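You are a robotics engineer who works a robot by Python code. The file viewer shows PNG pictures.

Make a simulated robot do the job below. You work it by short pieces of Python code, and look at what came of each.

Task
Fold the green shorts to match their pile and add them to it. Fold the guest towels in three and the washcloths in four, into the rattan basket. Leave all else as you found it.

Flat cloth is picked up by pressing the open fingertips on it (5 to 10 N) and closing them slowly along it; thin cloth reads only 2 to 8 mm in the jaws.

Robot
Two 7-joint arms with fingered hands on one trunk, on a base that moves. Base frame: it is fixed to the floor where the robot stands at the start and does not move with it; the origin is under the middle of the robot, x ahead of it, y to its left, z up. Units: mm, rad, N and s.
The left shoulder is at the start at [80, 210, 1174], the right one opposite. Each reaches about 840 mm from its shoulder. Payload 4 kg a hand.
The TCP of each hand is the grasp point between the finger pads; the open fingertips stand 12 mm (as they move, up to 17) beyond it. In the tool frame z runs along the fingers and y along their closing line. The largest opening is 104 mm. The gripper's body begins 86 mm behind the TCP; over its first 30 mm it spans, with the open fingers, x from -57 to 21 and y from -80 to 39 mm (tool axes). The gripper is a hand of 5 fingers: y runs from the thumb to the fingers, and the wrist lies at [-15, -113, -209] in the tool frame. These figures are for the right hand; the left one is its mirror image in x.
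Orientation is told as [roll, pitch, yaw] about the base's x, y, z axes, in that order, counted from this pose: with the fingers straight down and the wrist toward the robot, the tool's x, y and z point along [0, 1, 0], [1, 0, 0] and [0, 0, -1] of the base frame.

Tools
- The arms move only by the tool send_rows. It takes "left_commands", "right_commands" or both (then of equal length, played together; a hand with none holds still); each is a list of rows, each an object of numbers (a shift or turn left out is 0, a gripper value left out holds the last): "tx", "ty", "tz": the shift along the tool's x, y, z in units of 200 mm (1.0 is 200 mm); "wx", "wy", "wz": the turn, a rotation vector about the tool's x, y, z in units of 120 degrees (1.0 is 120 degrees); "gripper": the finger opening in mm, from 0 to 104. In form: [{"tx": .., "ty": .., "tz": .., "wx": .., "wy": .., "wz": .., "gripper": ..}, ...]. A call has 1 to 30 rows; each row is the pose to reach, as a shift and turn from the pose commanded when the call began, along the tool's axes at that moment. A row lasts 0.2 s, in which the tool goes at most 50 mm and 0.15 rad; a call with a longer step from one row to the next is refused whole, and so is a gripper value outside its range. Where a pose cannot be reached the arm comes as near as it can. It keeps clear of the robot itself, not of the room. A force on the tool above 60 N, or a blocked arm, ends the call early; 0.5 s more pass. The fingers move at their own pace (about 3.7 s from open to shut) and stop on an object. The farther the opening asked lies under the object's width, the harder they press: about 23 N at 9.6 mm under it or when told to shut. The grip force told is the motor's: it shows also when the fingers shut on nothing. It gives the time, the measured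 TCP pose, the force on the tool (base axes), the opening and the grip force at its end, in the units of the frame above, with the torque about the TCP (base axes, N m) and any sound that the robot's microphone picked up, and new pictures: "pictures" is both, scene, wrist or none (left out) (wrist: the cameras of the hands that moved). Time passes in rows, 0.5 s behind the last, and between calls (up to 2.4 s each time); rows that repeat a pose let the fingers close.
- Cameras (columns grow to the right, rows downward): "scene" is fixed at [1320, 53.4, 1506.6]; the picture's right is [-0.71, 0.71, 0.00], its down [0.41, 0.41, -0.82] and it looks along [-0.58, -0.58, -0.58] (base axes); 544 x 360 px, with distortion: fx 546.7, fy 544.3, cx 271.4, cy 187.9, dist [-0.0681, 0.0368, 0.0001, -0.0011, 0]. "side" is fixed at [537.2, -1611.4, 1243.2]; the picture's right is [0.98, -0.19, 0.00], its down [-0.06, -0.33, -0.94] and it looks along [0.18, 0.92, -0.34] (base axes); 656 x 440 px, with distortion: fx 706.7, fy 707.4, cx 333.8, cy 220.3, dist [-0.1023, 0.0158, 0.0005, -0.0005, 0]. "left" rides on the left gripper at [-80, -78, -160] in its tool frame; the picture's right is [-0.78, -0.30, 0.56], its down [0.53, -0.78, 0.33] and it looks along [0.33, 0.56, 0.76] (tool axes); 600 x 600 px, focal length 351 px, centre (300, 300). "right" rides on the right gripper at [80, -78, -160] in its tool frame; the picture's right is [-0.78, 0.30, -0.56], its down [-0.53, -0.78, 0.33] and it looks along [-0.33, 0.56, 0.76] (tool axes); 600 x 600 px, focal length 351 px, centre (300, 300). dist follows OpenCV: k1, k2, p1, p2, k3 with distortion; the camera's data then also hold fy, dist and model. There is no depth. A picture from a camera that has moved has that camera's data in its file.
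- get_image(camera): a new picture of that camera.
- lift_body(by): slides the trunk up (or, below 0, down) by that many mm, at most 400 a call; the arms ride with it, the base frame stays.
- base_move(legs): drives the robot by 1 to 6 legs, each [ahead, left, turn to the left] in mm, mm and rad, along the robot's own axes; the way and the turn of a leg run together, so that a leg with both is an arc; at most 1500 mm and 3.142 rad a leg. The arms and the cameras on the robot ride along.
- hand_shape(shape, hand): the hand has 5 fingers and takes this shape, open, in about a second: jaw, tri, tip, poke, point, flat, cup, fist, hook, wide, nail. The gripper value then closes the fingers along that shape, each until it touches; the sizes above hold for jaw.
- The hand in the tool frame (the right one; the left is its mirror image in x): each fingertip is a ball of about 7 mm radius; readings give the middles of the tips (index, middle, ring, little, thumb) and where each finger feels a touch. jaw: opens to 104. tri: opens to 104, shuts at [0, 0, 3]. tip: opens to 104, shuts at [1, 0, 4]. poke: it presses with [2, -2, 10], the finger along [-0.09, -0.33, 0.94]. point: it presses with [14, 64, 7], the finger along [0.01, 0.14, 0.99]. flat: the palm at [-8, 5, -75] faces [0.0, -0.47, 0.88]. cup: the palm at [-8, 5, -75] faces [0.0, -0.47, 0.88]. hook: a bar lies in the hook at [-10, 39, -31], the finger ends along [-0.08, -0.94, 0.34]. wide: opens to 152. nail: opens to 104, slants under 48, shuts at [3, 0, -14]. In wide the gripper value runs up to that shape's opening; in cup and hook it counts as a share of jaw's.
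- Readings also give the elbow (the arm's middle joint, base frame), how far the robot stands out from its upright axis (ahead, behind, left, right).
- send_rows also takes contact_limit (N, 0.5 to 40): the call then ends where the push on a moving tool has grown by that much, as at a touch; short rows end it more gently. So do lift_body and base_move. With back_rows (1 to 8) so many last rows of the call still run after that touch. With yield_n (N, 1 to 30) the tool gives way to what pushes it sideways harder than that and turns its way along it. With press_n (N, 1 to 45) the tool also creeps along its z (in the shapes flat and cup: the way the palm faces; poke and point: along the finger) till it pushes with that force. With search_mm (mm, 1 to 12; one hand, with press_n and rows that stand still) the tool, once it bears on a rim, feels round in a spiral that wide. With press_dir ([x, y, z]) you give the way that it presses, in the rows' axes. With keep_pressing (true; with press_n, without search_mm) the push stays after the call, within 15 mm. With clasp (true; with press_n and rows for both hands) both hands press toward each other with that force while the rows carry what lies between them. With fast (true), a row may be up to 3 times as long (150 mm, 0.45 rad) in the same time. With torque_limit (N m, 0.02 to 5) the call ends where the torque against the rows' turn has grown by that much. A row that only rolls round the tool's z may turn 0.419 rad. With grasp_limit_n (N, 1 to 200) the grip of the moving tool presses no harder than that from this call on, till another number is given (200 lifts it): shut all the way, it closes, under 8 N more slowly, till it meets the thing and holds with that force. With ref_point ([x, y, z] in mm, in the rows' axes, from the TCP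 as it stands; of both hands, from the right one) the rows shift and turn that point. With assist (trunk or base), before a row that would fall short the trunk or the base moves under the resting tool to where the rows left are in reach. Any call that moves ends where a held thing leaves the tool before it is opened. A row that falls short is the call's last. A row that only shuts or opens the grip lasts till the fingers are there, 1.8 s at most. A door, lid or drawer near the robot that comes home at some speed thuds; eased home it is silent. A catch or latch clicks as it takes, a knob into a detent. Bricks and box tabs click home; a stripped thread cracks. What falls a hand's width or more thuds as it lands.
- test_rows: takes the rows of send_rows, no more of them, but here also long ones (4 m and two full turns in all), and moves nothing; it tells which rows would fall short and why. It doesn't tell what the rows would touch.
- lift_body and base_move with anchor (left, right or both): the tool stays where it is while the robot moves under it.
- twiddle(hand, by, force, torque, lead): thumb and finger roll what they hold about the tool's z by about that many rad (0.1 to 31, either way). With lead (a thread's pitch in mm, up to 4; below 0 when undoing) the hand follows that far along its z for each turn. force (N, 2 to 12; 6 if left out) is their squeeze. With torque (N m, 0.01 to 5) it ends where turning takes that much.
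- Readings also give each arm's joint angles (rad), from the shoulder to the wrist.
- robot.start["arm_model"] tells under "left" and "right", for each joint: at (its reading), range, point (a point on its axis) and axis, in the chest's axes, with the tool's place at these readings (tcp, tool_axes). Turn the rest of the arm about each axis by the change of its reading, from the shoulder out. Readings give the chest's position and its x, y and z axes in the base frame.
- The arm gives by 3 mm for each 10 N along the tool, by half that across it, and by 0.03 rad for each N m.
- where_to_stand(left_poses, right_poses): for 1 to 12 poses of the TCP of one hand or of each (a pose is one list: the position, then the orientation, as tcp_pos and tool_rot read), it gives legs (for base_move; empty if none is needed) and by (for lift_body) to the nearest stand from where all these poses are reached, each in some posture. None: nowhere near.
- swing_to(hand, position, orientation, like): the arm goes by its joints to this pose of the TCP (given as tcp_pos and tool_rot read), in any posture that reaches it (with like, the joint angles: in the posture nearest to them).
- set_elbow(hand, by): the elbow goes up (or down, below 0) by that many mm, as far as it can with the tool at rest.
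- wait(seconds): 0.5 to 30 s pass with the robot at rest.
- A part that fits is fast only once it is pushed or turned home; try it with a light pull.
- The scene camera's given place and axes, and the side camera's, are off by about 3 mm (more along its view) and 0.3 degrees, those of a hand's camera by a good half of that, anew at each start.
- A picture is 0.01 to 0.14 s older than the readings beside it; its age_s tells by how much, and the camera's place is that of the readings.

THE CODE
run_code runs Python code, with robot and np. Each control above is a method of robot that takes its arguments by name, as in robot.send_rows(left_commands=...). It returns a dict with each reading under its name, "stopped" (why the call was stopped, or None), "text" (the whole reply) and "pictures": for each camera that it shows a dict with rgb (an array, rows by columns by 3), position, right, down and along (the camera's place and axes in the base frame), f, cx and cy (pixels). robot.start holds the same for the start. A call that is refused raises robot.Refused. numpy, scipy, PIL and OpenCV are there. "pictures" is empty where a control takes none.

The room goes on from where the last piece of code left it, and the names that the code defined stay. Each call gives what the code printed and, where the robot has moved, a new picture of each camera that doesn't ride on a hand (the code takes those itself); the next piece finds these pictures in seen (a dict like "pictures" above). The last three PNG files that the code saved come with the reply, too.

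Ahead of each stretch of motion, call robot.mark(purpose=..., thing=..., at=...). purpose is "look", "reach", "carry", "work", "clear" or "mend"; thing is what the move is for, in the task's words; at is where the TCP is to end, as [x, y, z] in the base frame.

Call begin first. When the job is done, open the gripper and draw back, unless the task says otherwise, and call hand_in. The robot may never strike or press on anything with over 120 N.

Request:
begin()

```text
The code runs in /workdir/runs/start0.
time_s: 0.0
left_tcp_pos: [469.2, 8.7, 1019.9]
left_tool_rot: [0.003, 0.002, -0.002]
left_ft_force: [0.0, 0.0, 0.0]
left_moment: [0.0, 0.0, 0.0]
left_gripper_width: 103.7
left_grasp_force: 0.1
left_shape: jaw
left_fingertips: [[-5.8, 57.9, 2.6], [11.4, 59.3, 4.1], [28.2, 59.8, 0.7], [42.8, 56.8, -19.3], [-0.2, -59.4, 2.5]]
left_joint angles: [-1.239, 1.075, 0.848, 1.826, -0.995, -1.686, -0.162]
left_elbow: [150.0, -38.0, 1019.0]
right_tcp_pos: [370.0, -321.8, 935.4]
right_tool_rot: [0.002, 0.0, 0.0]
right_ft_force: [0.0, 0.0, 0.0]
right_moment: [0.0, 0.0, 0.0]
right_gripper_width: 103.7
right_grasp_force: 0.0
right_shape: jaw
right_fingertips: [[6.2, 57.8, 3.1], [-11.4, 58.0, 3.8], [-28.1, 59.1, 0.4], [-43.6, 57.5, -18.3], [0.0, -58.8, 1.6]]
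right_joint angles: [1.607, 0.614, -1.145, 2.271, 0.764, -1.714, 0.089]
right_elbow: [56.0, -375.0, 924.0]
trunk travel left (down, up): [-549.0, 291.0]
robot x, y, heading: [-2.0, 1.7, 0.003]
stands out: [540.0, 270.0, 290.0, 450.0]
chest position: [2.0, -1.7, 1173.4]
chest axes: [[1.0, 0.0, -0.0017], [0.0, 1.0, 0.0015], [0.0017, -0.0015, 1.0]]
at 0 s; pictures: scene, side
```

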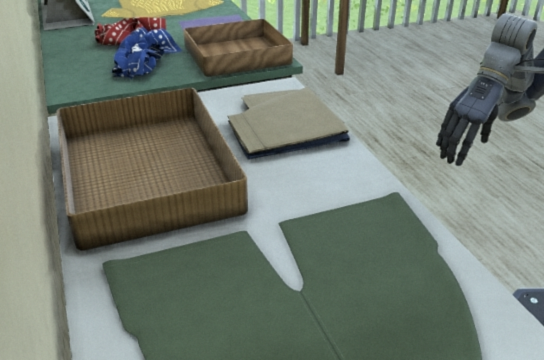

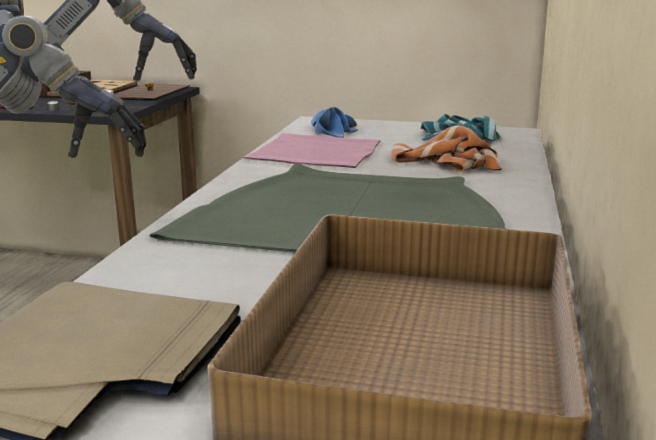

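```python
from PIL import Image
import cv2, os
print(robot.start.keys())
print(robot.start['arm_model'])
P={}
for c in ['scene','side','left','right']:
    r=robot.get_image(camera=c)
    P[c]=r['pictures'][c]
    print(c,{k:v for k,v in P[c].items() if k!='rgb'})
def save(p,name,s=2,crop=None):
    im=Image.fromarray(np.asarray(p['rgb']).astype(np.uint8))
    if crop: im=im.crop(crop)
    im=im.resize((int(im.width*s),int(im.height*s)),Image.LANCZOS); im.save(name); return name
save(P['scene'],'scene.png',2.5);save(P['side'],'side.png',2.2)
Image.fromarray(np.hstack([P['left']['rgb'],P['right']['rgb']])).save('hands.png')
```

```text
dict_keys(['stopped', 'text', 'time_s', 'left_tcp_pos', 'left_tool_rot', 'left_ft_force', 'left_moment', 'left_gripper_width', 'left_grasp_force', 'left_shape', 'left_fingertips', 'left_joint angles', 'left_elbow', 'right_tcp_pos', 'right_tool_rot', 'right_ft_force', 'right_moment', 'right_gripper_width', 'right_grasp_force', 'right_shape', 'right_fingertips', 'right_joint angles', 'right_elbow', 'trunk travel left (down, up)', 'robot x, y, heading', 'stands out', 'chest position', 'chest axes', 'pictures', 'arm_model'])
{'left': {'at': [-1.23953, 1.07442, 0.84858, 1.82509, -0.99501, -1.68669, -0.16162], 'range': [[-1.8675, 1.8675], [-1.15192, 2.16421], [-2.56563, 2.56563], [0.03491, 2.56563], [-2.86234, 2.86234], [-2.00713, 2.00713], [-3.00197, 3.00197]], 'point': [[77.9, 211.8, 69.9], [78.0, 211.7, -0.1], [103.8, 136.8, -42.8], [147.8, -36.9, -154.1], [206.6, -5.3, -82.2], [352.0, 27.0, 57.2], [394.2, 26.9, 1.3]], 'axis': [[-0.0017, 0.0015, 1.0], [-0.9456, -0.3252, -0.0011], [-0.2868, 0.8322, 0.4746], [-0.51, -0.552, 0.6597], [-0.7127, -0.1583, -0.6834], [0.1263, -0.9872, 0.0969], [-0.6029, 0.0012, 0.7978]], 'slides': [False, False, False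, False, False, False, False], 'tcp': [465.7, 11.8, -151.9], 'tool_axes': [[0.0021, 1.0, 0.0], [1.0, -0.0021, 0.0014], [0.0014, 0.0, -1.0]]}, 'right': {'at': [1.60815, 0.61418, -1.14546, 2.27067, 0.76376, -1.71322, 0.08901], 'range': [[-1.8675, 1.8675], [-1.15192, 2.16421], [-2.56563, 2.56563], [0.03491, 2.56563], [-2.86234, 2.86234], [-2.00713, 2.00713], [-3.00197, 3.00197]], 'point': [[77.9, -208.2, 70.5], [78.0, -208.3, 0.5], [76.2, -260.2, -72.9], [54.0, -374.0, -249.2], [109.9, -351.9, -171.7], [252.6, -333.9, -27.0], [294.9, -334.0, -82.7]], 'axis': [[0.0017, -0.0015, -1.0], [-0.9993, 0.0374, -0.0017], [-0.0202, -0.5771, -0.8164], [-0.441, -0.7277, 0.5253], [0.6993, 0.0882, 0.7093], [0.0705, -0.996, 0.0543], [0.6049, -0.0006, -0.7963]], 'slides': [False, False, False, False, False, False, False], 'tcp': [366.8, -319.1, -235.8], 'tool_axes': [[0.0003, 1.0, -0.0006], [1.0, -0.0003, 0.0038], [0.0038, -0.0006, -1.0]]}}
scene {'position': array([1320. ,   53.4, 1506.6]), 'right': array([-0.7069,  0.7074,  0.    ]), 'down': array([ 0.4089,  0.4086, -0.816 ]), 'along': array([-0.5772, -0.5768, -0.578 ]), 'f': 546.7, 'cx': 271.4, 'cy': 187.9, 'fy': 544.3, 'dist': array([-0.0681,  0.0368,  0.0001, -0.0011,  0.    ]), 'model': 'radial', 'age_s': 0.034}
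side {'position': array([  537.2, -1611.4,  1243.2]), 'right': array([ 0.9816, -0.1908,  0.    ]), 'down': array([-0.064 , -0.3293, -0.9421]), 'along': array([ 0.1798,  0.9247, -0.3354]), 'f': 706.7, 'cx': 333.8, 'cy': 220.3, 'fy': 707.4, 'dist': array([-0.1023,  0.0158,  0.0005, -0.0005,  0.    ]), 'model': 'radial', 'age_s': 0.043}
left {'position': array([ 391.9,  -71.7, 1180.2]), 'right': array([-0.2989, -0.7741, -0.558 ]), 'down': array([-0.7772,  0.5368, -0.3284]), 'along': array([ 0.5538,  0.3355, -0.762 ]), 'f': 350.9, 'cx': 300.0, 'cy': 300.0, 'age_s': 0.035}
right {'position': array([ 292.4, -241.4, 1095.6]), 'right': array([ 0.2968, -0.7772,  0.5548]), 'down': array([-0.7767, -0.5345, -0.3332]), 'along': array([ 0.5555, -0.3321, -0.7624]), 'f': 350.9, 'cx': 300.0, 'cy': 300.0, 'age_s': 0.051}
at 0 s; pictures: scene.png, side.png, hands.png
```

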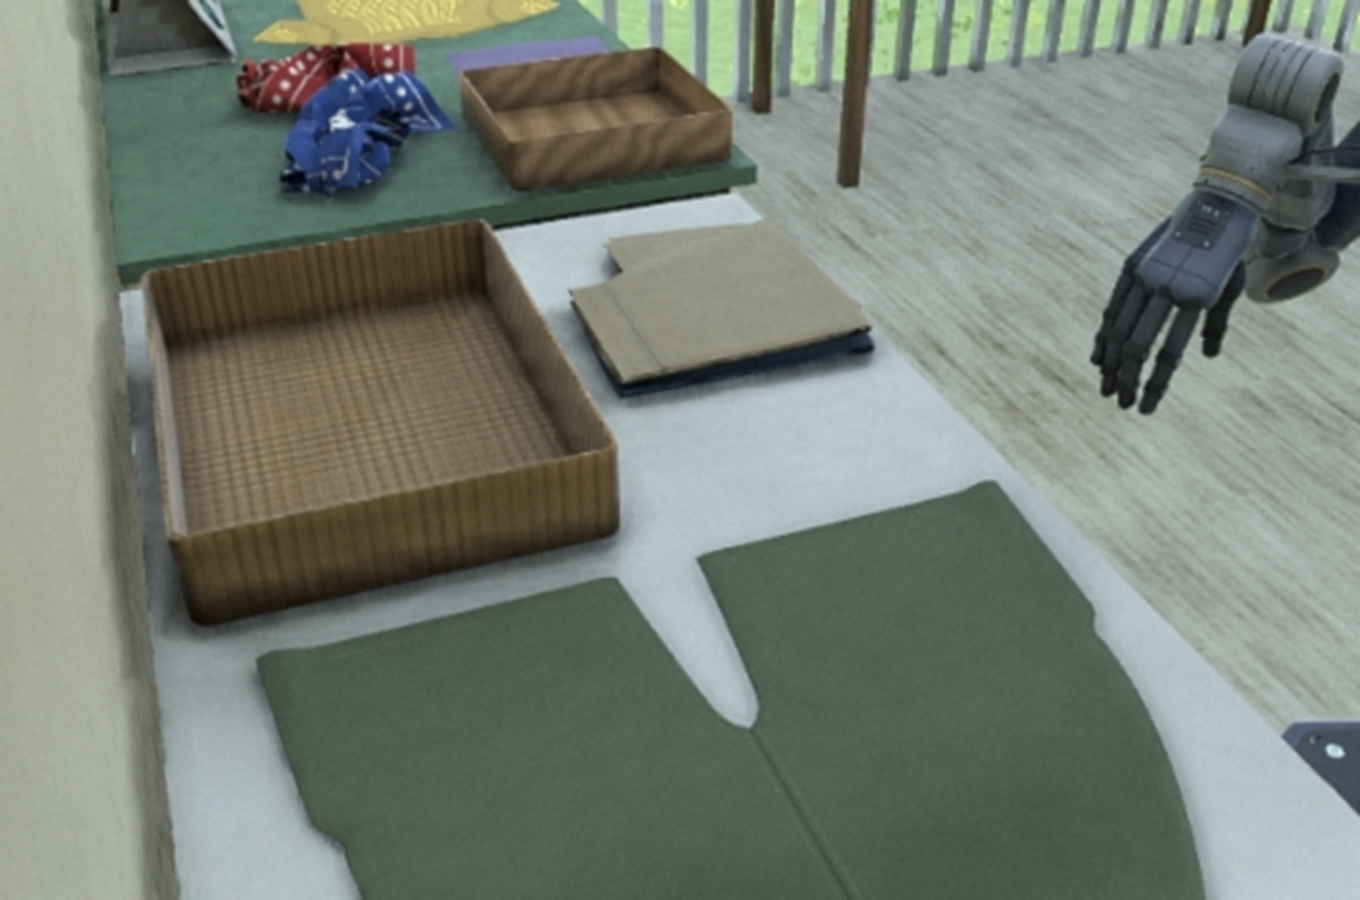

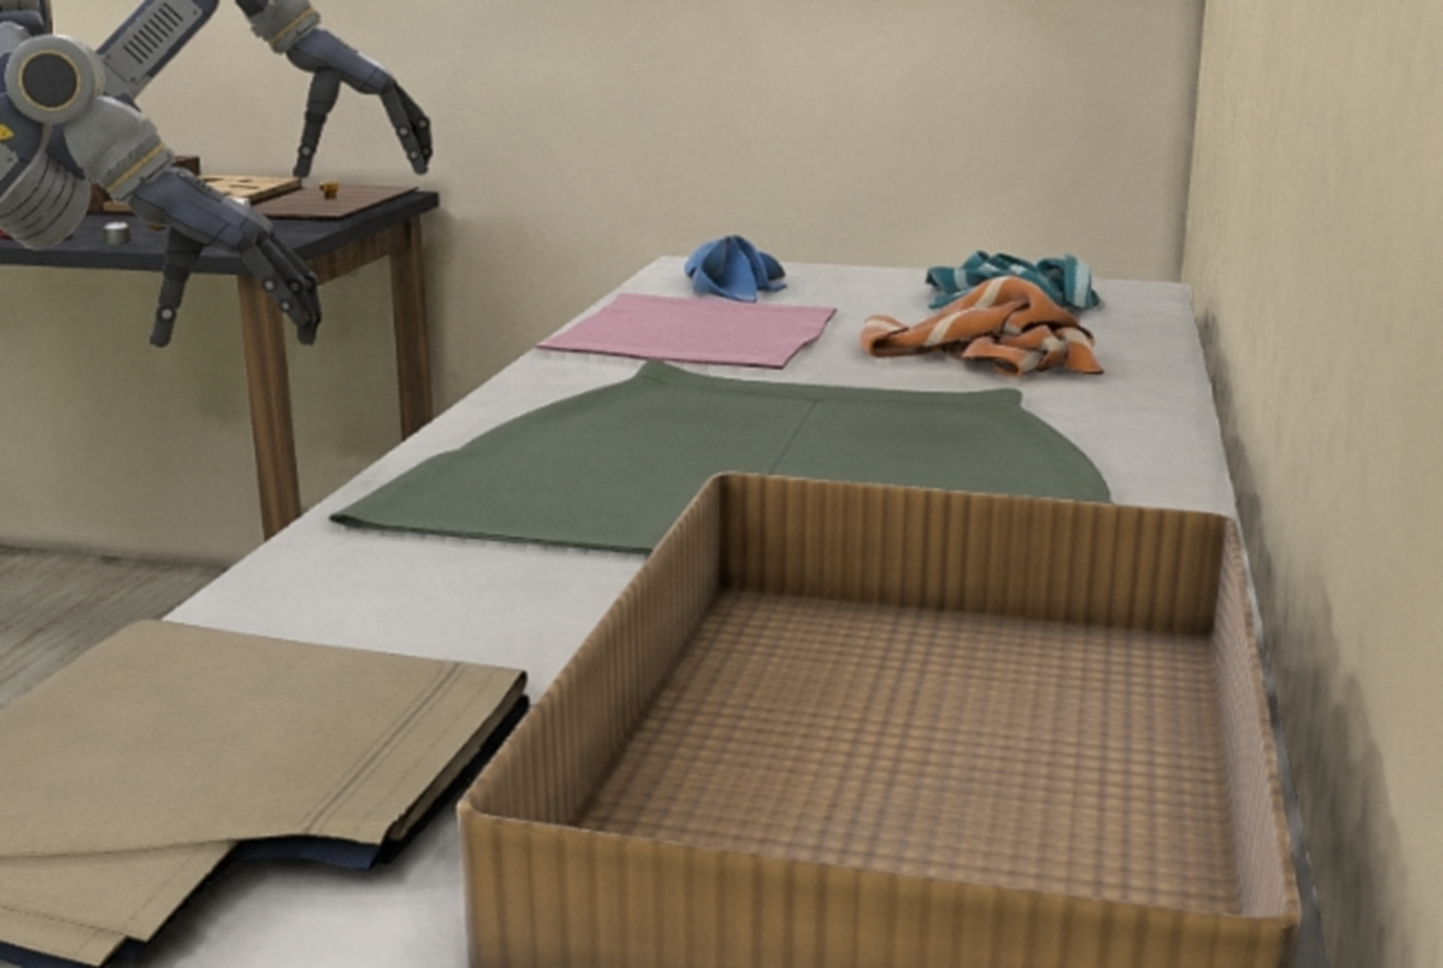

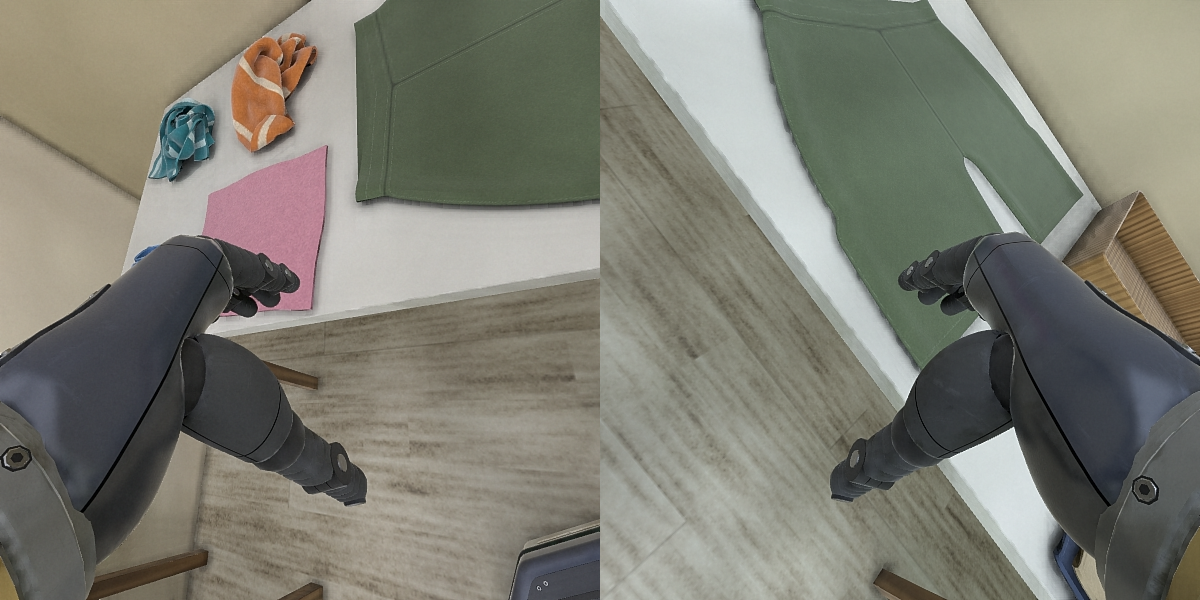

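```python
def ray(p,u,v):
    if 'dist' in p and p.get('dist') is not None:
        K=np.array([[p['f'],0,p['cx']],[0,p.get('fy',p['f']),p['cy']],[0,0,1]])
        x,y=cv2.undistortPoints(np.array([[[u,v]]],float),K,np.array(p['dist'],float))[0,0]
    else:
        x,y=(u-p['cx'])/p['f'],(v-p['cy'])/p['f']
    d=np.array(p['along'])+x*np.array(p['right'])+y*np.array(p['down'])
    return np.array(p['position'],float),d/np.linalg.norm(d)
def onz(p,u,v,z):
    o,d=ray(p,u,v); return o+d*(z-o[2])/d[2]
def proj(p,X):
    X=np.asarray(X,float)-p['position']
    z=X@p['along']; x=(X@p['right'])/z; y=(X@p['down'])/z
    if 'dist' in p:
        k1,k2,p1,p2,k3=p['dist']; r2=x*x+y*y; f=1+k1*r2+k2*r2**2+k3*r2**3
        x,y=x*f+2*p1*x*y+p2*(r2+2*x*x), y*f+p1*(r2+2*y*y)+2*p2*x*y
    u=p['cx']+p['f']*x; v=p['cy']+p.get('fy',p['f'])*y
    return np.stack([np.where(z>0,u,-1e4),np.where(z>0,v,-1e4)],-1)
def tri(obs):
    A=np.zeros((3,3));b=np.zeros(3);R=[]
    for p,u,v in obs:
        o,d=ray(p,u,v);M=np.eye(3)-np.outer(d,d);A+=M;b+=M@o;R.append((o,M))
    X=np.linalg.solve(A,b)
    return X.round(1),[round(float(np.linalg.norm(M@(X-o))),1) for o,M in R]
S,D,L,R=P['scene'],P['side'],P['left'],P['right']
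print('crotch',tri([(S,751/2.5,727/2.5),(R,364,155)]))
print('near hem',tri([(S,992/2.5,482/2.5),(D,332/2.2,518/2.2)]))
print('far hem',tri([(S,259/2.5,658/2.5),(R,483,194)]))
print('waist near',tri([(D,651/2.2,362/2.2),(L,357,201)]))
print('waist far',tri([(D,1021/2.2,391/2.2),(L,355,23),(R,326,1)]))
print('pink',tri([(D,784/2.2,367/2.2),(L,327,145)]),tri([(D,537/2.2,347/2.2),(L,311,309)]))
print('basket',tri([(S,615/2.5,446/2.5),(D,718/2.2,475/2.2)]),tri([(S,172/2.5,539/2.5),(D,1236/2.2,517/2.2)]),tri([(S,486/2.5,221/2.5),(D,463/2.2,805/2.2)]),tri([(S,144/2.5,274/2.5),(D,1298/2.2,920/2.2)]))
print('pile',tri([(S,620/2.5,384/2.5),(D,526/2.2,672/2.2)]),tri([(S,570/2.5,290/2.5),(D,383/2.2,843/2.2)]),tri([(S,870/2.5,326/2.5),(D,150/2.2,620/2.2)]))
```

```text
crotch (array([ 807.9, -384. ,  807.1]), [2.9, 2.9])
near hem (array([ 443.4, -434.6,  810.2]), [0.4, 0.4])
far hem (array([1017.6, -685.2,  811.5]), [2.4, 2.4])
waist near (array([749.2, -42.8, 813.2]), [5.4, 5.4])
waist far (array([1102. , -201.4,  809.5]), [2.7, 4.1, 3.0])
pink (array([893.6, -49.3, 804.2]), [2.2, 2.2]) (array([641.5,  82.7, 806.6]), [0.8, 0.8])
basket (array([ 718.4, -619.6,  891.4]), [0.2, 0.2]) (array([1030.7, -762.3,  890.7]), [1.3, 1.3]) (array([  531.7, -1022. ,   893.1]), [1.9, 1.9]) (array([  842. , -1170.6,   892.4]), [0.0, 0.0])
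pile (array([ 576. , -766.3,  825.1]), [2.0, 2.0]) (array([ 491.1, -939.4,  826.7]), [2.0, 2.0]) (array([ 338.6, -658.2,  833.4]), [2.5, 2.5])
at 0 s; pictures: none, as the robot has not moved
```

```python
TH=np.radians(-24.8)
EU=np.array([np.cos(TH),np.sin(TH),0]); EV=np.array([-np.sin(TH),np.cos(TH),0])
def W(u,v,z): return EU*u+EV*v+np.array([0,0,z])
def T(X): X=np.asarray(X,float); return np.array([X@EU,X@EV,X[2]])
def top(p,z=806,ur=(450,1350),vr=(-900,1150),s=0.7,grid=100,name=None):
    # picture: up = +u, left = +v
    us=np.arange(ur[1],ur[0],-1/s); vs=np.arange(vr[1],vr[0],-1/s)
    UU,VV=np.meshgrid(us,vs,indexing='ij')
    X=UU[...,None]*EU+VV[...,None]*EV+np.array([0,0,z])
    uv=proj(p,X).astype(np.float32)
    if 'dist' in p:
        Y=X-p['position']; zz=Y@p['along']; bad=(np.hypot(Y@p['right'],Y@p['down'])/np.maximum(zz,1e-3)>0.9); uv[bad]=-1e4
    im=cv2.remap(np.ascontiguousarray(p['rgb']).astype(np.uint8),uv[...,0],uv[...,1],cv2.INTER_CUBIC)
    if grid:
        ov=im.copy()
        for u in range(int(np.ceil(ur[0]/grid))*grid,int(ur[1]),grid):
            y=int(round((ur[1]-u)*s)); cv2.line(ov,(0,y),(im.shape[1],y),(255,255,0),1); cv2.putText(im,str(u),(2,y-2),0,0.4,(255,0,0),1);cv2.putText(ov,str(u),(2,y-2),0,0.4,(255,0,0),1)
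        for v in range(int(np.ceil(vr[0]/grid))*grid,int(vr[1]),grid):
            x=int(round((vr[1]-v)*s)); cv2.line(ov,(x,0),(x,im.shape[0]),(255,255,0),1); cv2.putText(im,str(v),(x+2,12),0,0.4,(255,0,0),1);cv2.putText(ov,str(v),(x+2,12),0,0.4,(255,0,0),1)
        im=cv2.addWeighted(im,0.7,ov,0.3,0)
    if name: Image.fromarray(im).save(name)
    return im
Image.fromarray(np.vstack([top(S),top(D)])).save('t1.png')
Image.fromarray(np.vstack([top(L),top(R)])).save('t2.png')
```

```text
at 0 s; pictures: t1.png, t2.png
```

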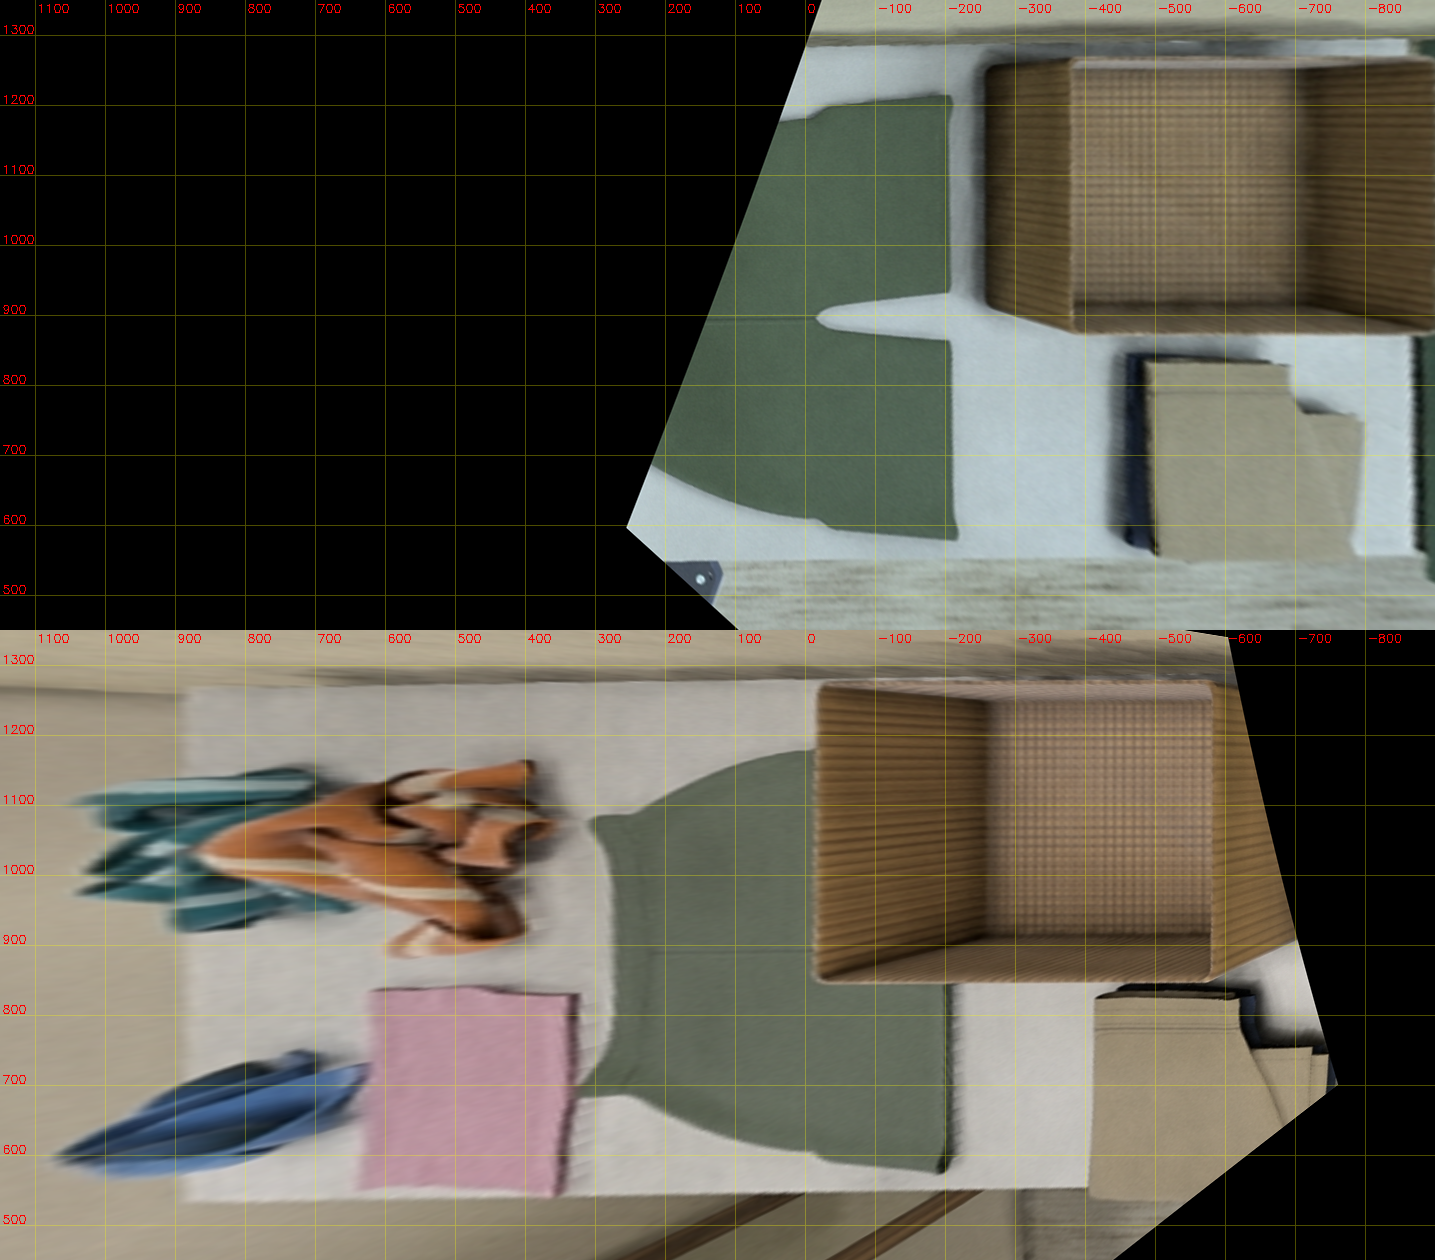

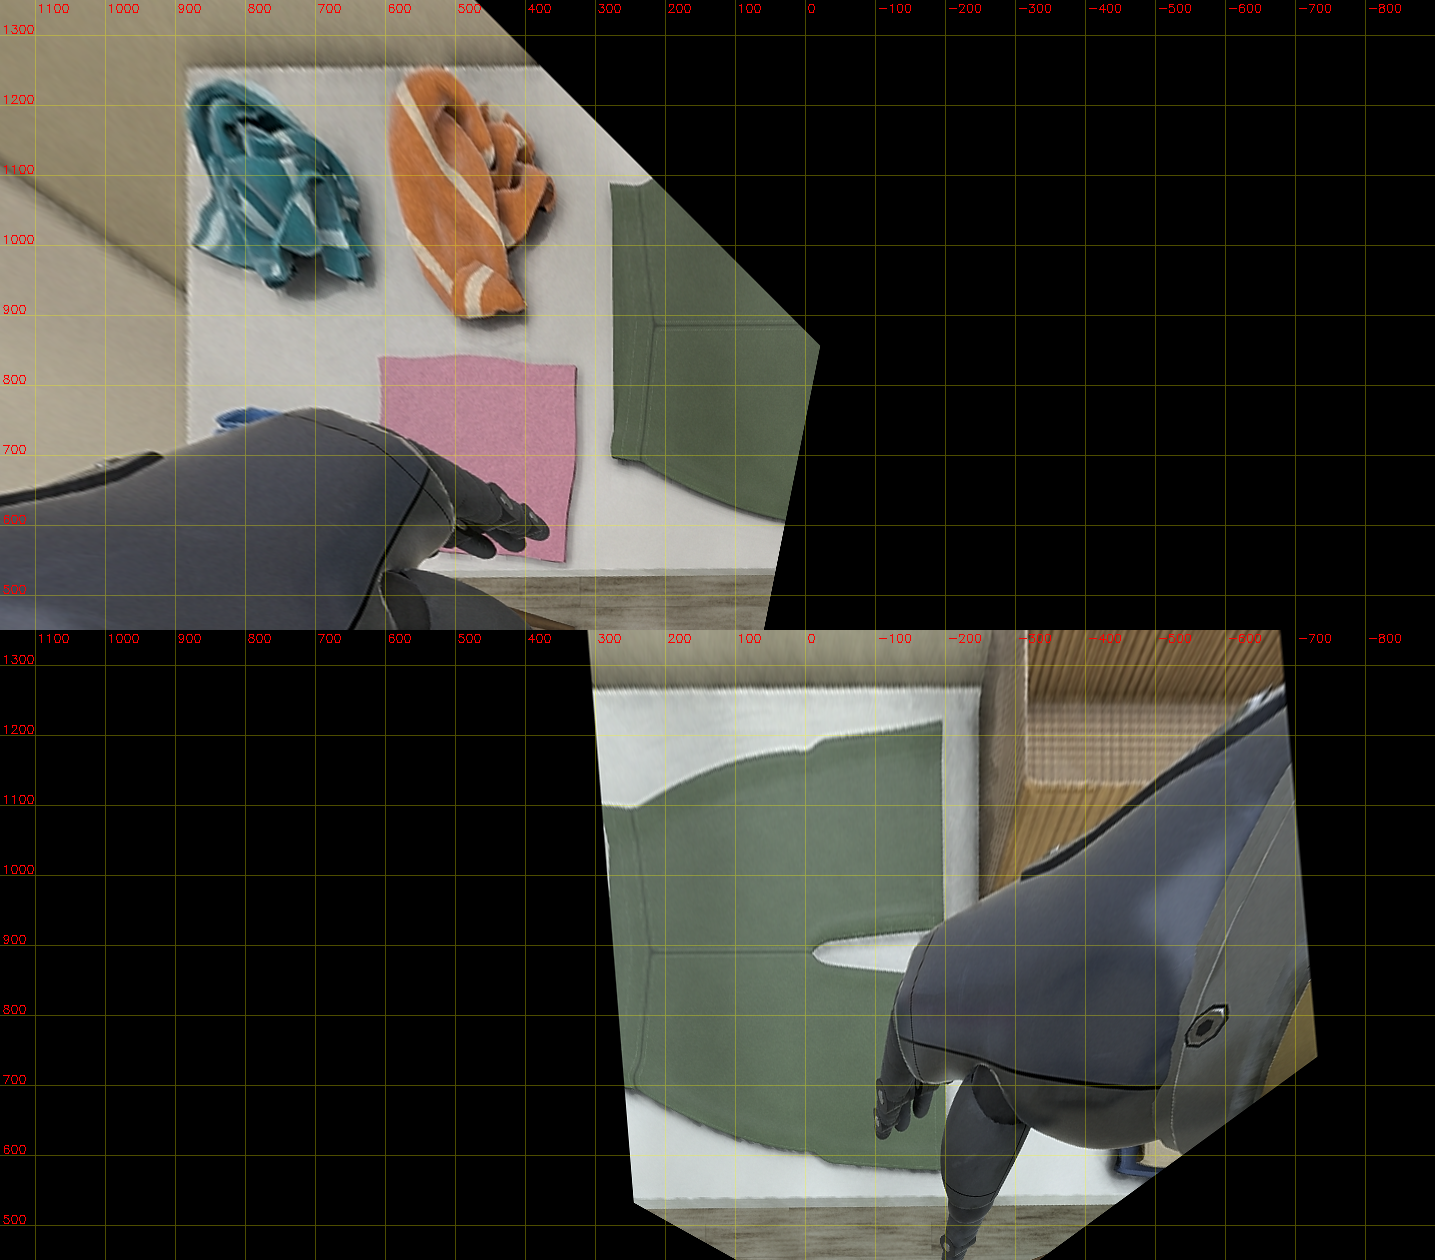

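```python
print(robot.start['text'][:3000])
save(D,'pile_side.png',5,(0,260,270,440)); save(S,'pile_scene.png',8,(215,75,365,175))
Image.fromarray(np.hstack([top(S,828,(520,900),(-820,-380),1.6,50),top(D,828,(520,900),(-820,-380),1.6,50)])).save('pile_top.png')
print([m for m in dir(robot) if not m.startswith('_')])
```

```text
time_s: 0.0
left_tcp_pos: [469.2, 8.7, 1019.9]
left_tool_rot: [0.003, 0.002, -0.002]
left_ft_force: [0.0, 0.0, 0.0]
left_moment: [0.0, 0.0, 0.0]
left_gripper_width: 103.7
left_grasp_force: 0.1
left_shape: jaw
left_fingertips: [[-5.8, 57.9, 2.6], [11.4, 59.3, 4.1], [28.2, 59.8, 0.7], [42.8, 56.8, -19.3], [-0.2, -59.4, 2.5]]
left_joint angles: [-1.239, 1.075, 0.848, 1.826, -0.995, -1.686, -0.162]
left_elbow: [150.0, -38.0, 1019.0]
right_tcp_pos: [370.0, -321.8, 935.4]
right_tool_rot: [0.002, 0.0, 0.0]
right_ft_force: [0.0, 0.0, 0.0]
right_moment: [0.0, 0.0, 0.0]
right_gripper_width: 103.7
right_grasp_force: 0.0
right_shape: jaw
right_fingertips: [[6.2, 57.8, 3.1], [-11.4, 58.0, 3.8], [-28.1, 59.1, 0.4], [-43.6, 57.5, -18.3], [0.0, -58.8, 1.6]]
right_joint angles: [1.607, 0.614, -1.145, 2.271, 0.764, -1.714, 0.089]
right_elbow: [56.0, -375.0, 924.0]
trunk travel left (down, up): [-549.0, 291.0]
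robot x, y, heading: [-2.0, 1.7, 0.003]
stands out: [540.0, 270.0, 290.0, 450.0]
chest position: [2.0, -1.7, 1173.4]
chest axes: [[1.0, 0.0, -0.0017], [0.0, 1.0, 0.0015], [0.0017, -0.0015, 1.0]]
['Refused', 'start']
at 0 s; pictures: pile_side.png, pile_scene.png, pile_top.png
```

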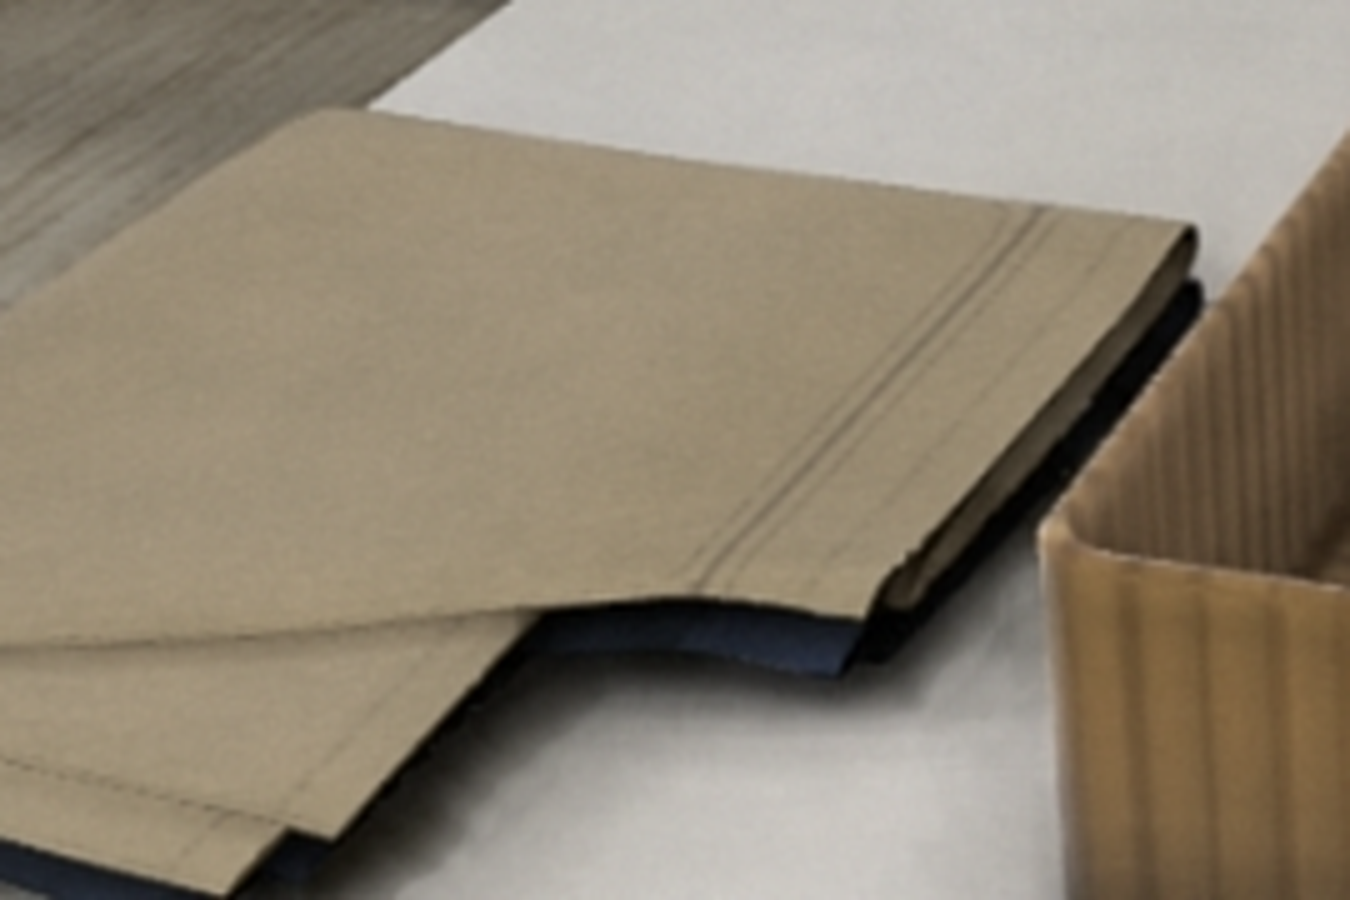

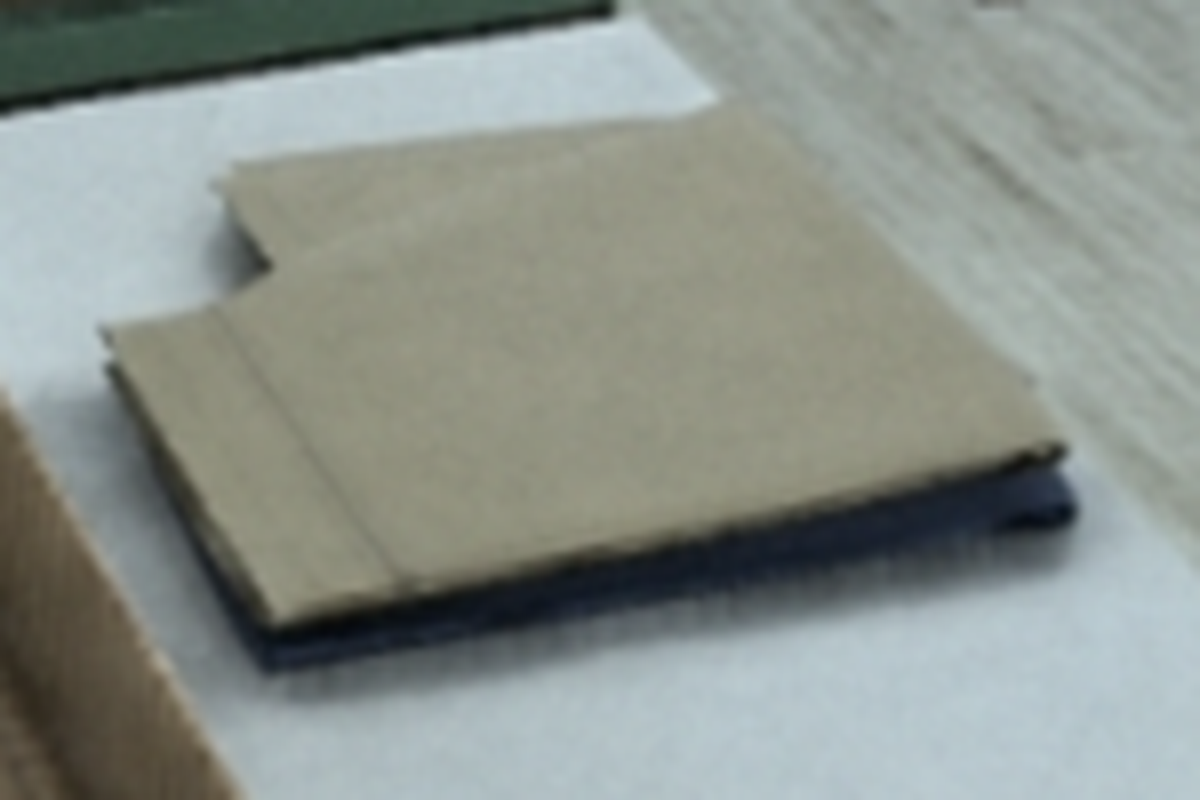

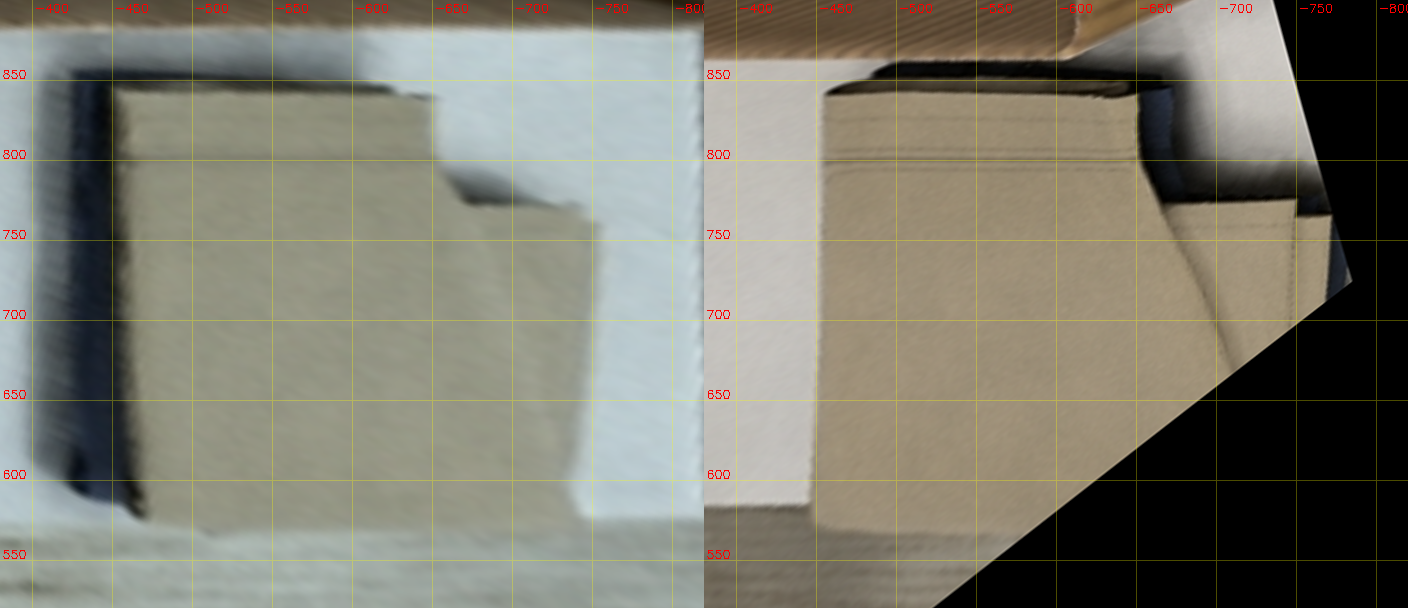

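```python
from scipy.spatial.transform import Rotation as Rot, Slerp
from scipy.optimize import least_squares
AM=robot.start['arm_model']
R0=np.array([[0,1,0],[1,0,0],[0,0,-1.]]).T
def rpy2R(a): return Rot.from_euler('xyz',a).as_matrix()@R0
def R2rpy(Rm): return Rot.from_matrix(Rm@R0.T).as_euler('xyz')
def rodr(a,t):
    K=np.array([[0,-a[2],a[1]],[a[2],0,-a[0]],[-a[1],a[0],0]]); return np.eye(3)+np.sin(t)*K+(1-np.cos(t))*K@K
AMn={h:dict(at=np.array(m['at']),ax=[np.array(a)/np.linalg.norm(a) for a in m['axis']],pt=np.array(m['point']),tcp=np.array(m['tcp']),Rt=Rot.from_matrix(np.array(m['tool_axes']).T).as_matrix(),rg=np.array(m['range'])) for h,m in AM.items()}
def fk(h,q,full=False):
    m=AMn[h]; Rm=np.eye(3); t=np.zeros(3); pts=[]; axs=[]
    for i in range(7):
        pts.append(Rm@m['pt'][i]+t); axs.append(Rm@m['ax'][i])
        Ri=rodr(m['ax'][i],q[i]-m['at'][i]); ti=m['pt'][i]-Ri@m['pt'][i]
        t=Rm@ti+t; Rm=Rm@Ri
    p=Rm@m['tcp']+t; Rt=Rm@m['Rt']
    return (p,Rt,np.array(pts),np.array(axs)) if full else (p,Rt)
def ik(h,p,Rt,q0,it=80,marg=0.05):
    m=AMn[h]; q=np.array(q0,float); lo=m['rg'][:,0]+marg; hi=m['rg'][:,1]-marg
    for k in range(it):
        pc,Rc,pts,axs=fk(h,q,True)
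        e=np.r_[(p-pc)/300,Rot.from_matrix(Rt@Rc.T).as_rotvec()]
        if np.linalg.norm(e)<1e-3: break
        J=np.vstack([np.cross(axs,pc-pts).T/300,axs.T])
        w=np.ones(7)
        for _ in range(2):
            Jw=J*w; dq=w*(Jw.T@np.linalg.solve(Jw@Jw.T+1e-3*np.eye(6),e))
            blk=((q<=lo+1e-6)&(dq<0))|((q>=hi-1e-6)&(dq>0))
            if not blk.any(): break
            w[blk]=0
        dq*=min(1,0.3/max(1e-9,np.abs(dq).max())); q=np.clip(q+dq,lo,hi)
    pc,Rc=fk(h,q)
    return q,np.linalg.norm(p-pc),np.linalg.norm(Rot.from_matrix(Rt@Rc.T).as_rotvec())
for h in AMn:
    pt=AMn[h]['pt']; print(h,np.linalg.norm(pt[3]-pt[1]),np.linalg.norm(pt[5]-pt[3]),AMn[h]['Rt'].T@(pt[5]-AMn[h]['tcp']))
for z in [100,200,300,400,500,600,700,800,900,1000]:
    print(z,onz(S,515,293,z).round(),onz(L,523,546,z).round(),onz(L,599,520,z).round(),onz(L,509,599,z).round())
save(L,'a.png',6,(450,450,600,600)); save(S,'b.png',8,(464,260,544,360))
```

```text
left 300.6492973549082 300.71338513607935 [  14.96150462 -113.4388187  -209.25899692]
right 300.636957142664 300.7038576407027 [ -14.95954665 -113.40129437 -209.22351302]
100 [-237. -283.  100.] [247. 105. 100.] [251. -62. 100.] [167. 189. 100.]
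200 [-127. -259.  200.] [260.  88. 200.] [264. -63. 200.] [188. 165. 200.]
300 [ -16. -235.  300.] [274.  72. 300.] [277. -64. 300.] [208. 141. 300.]
400 [  95. -211.  400.] [287.  56. 400.] [290. -65. 400.] [229. 117. 400.]
500 [ 205. -187.  500.] [300.  39. 500.] [303. -66. 500.] [250.  93. 500.]
600 [ 316. -163.  600.] [314.  23. 600.] [316. -67. 600.] [271.  68. 600.]
700 [ 427. -139.  700.] [327.   7. 700.] [329. -68. 700.] [292.  44. 700.]
800 [ 538. -115.  800.] [341. -10. 800.] [342. -68. 800.] [313.  20. 800.]
900 [648. -92. 900.] [354. -26. 900.] [355. -69. 900.] [333.  -4. 900.]
1000 [ 759.  -68. 1000.] [ 368.  -42. 1000.] [ 368.  -70. 1000.] [ 354.  -28. 1000.]
at 0 s; pictures: a.png, b.png
```

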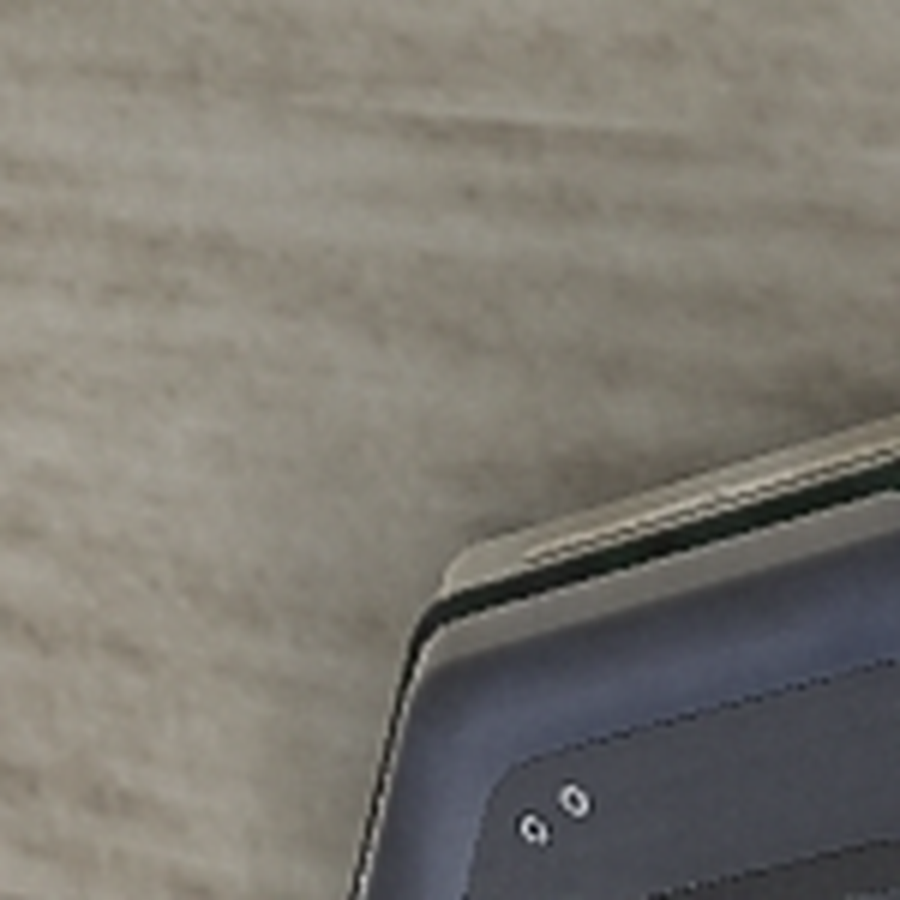

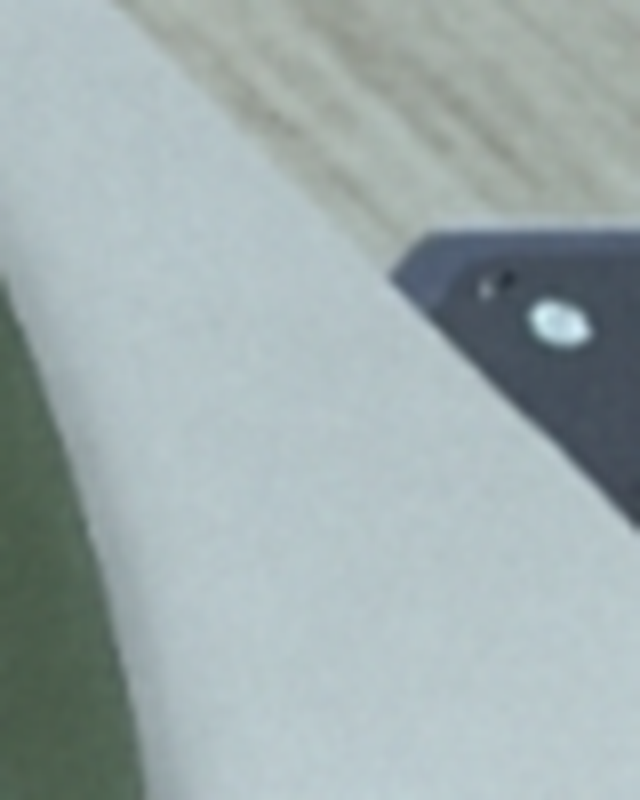

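```python
RT=Rot.from_euler('z',TH).as_matrix()
def ori(yaw=0,pitch=0,roll=0):
    # table frame; degrees. pitch>0: fingers lean the way the hand faces (tool +y); roll>0: fingers lean to tool +x
    return RT@Rot.from_euler('z',yaw,degrees=True).as_matrix()@Rot.from_euler('y',-pitch,degrees=True).as_matrix()@Rot.from_euler('x',roll,degrees=True).as_matrix()@R0
def chest_of(ub,vb,hd=0,z=1173.4):
    return W(ub,vb,z),RT@Rot.from_euler('z',hd,degrees=True).as_matrix()
QN={'left':np.array([-0.9,0.3,1.0,1.3,-0.8,-0.9,0.0]),'right':np.array([0.9,0.3,-1.0,1.3,0.8,-0.9,0.0])}
rng=np.random.default_rng(0)
def sols(h,p,Rt,ch,n=20):
    c,Rc=ch; out=[]
    for k in range(n):
        q0=rng.uniform(AMn[h]['rg'][:,0],AMn[h]['rg'][:,1])*0.7
        q,e,a=ik(h,Rc.T@(p-c),Rc.T@Rt,q0)
        if e<2 and a<0.01:
            el=Rc@fk(h,q,True)[2][3]+c
            out.append((q,T(el),np.minimum(q-AMn[h]['rg'][:,0],AMn[h]['rg'][:,1]-q).min()))
    return out
for ub in [330,360,390,420]:
  for zc in [1173,1100]:
    for pitch in [0,10,20]:
        s=sols('right',W(1190,-160,813),ori(0,pitch),chest_of(ub,50,0,zc),6)
        print(ub,zc,pitch,len(s),(s[0][0].round(2),s[0][1].round()) if s else '')
print(robot.where_to_stand(left_poses=[list(W(1070,245,813))+list(R2rpy(ori()))],right_poses=[list(W(1190,-160,813))+list(R2rpy(ori()))]))
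```

```text
330 1173 0 0 
330 1173 10 0 
330 1173 20 0 
330 1100 0 0 
330 1100 10 0 
330 1100 20 0 
360 1173 0 0 
360 1173 10 0 
360 1173 20 0 
360 1100 0 0 
360 1100 10 0 
360 1100 20 6 (array([-0.1 ,  1.27,  1.02,  0.28, -0.68, -0.45, -0.34]), array([ 719., -114., 1002.]))
390 1173 0 0 
390 1173 10 4 (array([-0.01,  1.25,  0.87,  0.08, -0.75, -0.48, -0.13]), array([ 748., -142., 1066.]))
390 1173 20 4 (array([ 0.17,  1.06, -0.7 ,  0.39,  0.41, -0.39,  0.24]), array([ 717., -213., 1014.]))
390 1100 0 0 
390 1100 10 5 (array([ 0.18,  1.28, -0.94,  0.36,  0.76, -0.7 ,  0.18]), array([ 745., -225., 1005.]))
390 1100 20 4 (array([-0.15,  1.58,  2.51,  0.62, -1.36, -0.23, -1.18]), array([ 762., -100., 1121.]))
420 1173 0 4 (array([ 0.01,  1.27,  0.36,  0.08, -0.31, -0.71, -0.07]), array([ 780., -155., 1068.]))
420 1173 10 2 (array([-0.11,  1.04,  0.55,  0.5 , -0.29, -0.68, -0.24]), array([ 746., -122., 1007.]))
420 1173 20 4 (array([-0.18,  1.46,  2.52,  0.68, -0.64, -0.25, -1.86]), array([ 791.,  -93., 1158.]))
420 1100 0 6 (array([-0.14,  1.41,  1.42,  0.35, -1.21, -0.84, -0.27]), array([ 788.,  -96., 1049.]))
420 1100 10 6 (array([-0.17,  1.11,  0.65,  0.67, -0.37, -0.87, -0.28]), array([ 754., -102.,  953.]))
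420 1100 20 5 (array([-0.17,  0.94,  0.48,  0.85, -0.15, -0.75, -0.29]), array([ 725., -111.,  909.]))
{'stopped': None, 'text': 'legs: [[450.0, -300.0, 0.0]]\nby: 0.0', 'legs': [[450.0, -300.0, 0.0]], 'by': 0.0, 'pictures': {}}
at 0 s; pictures: scene, side
```

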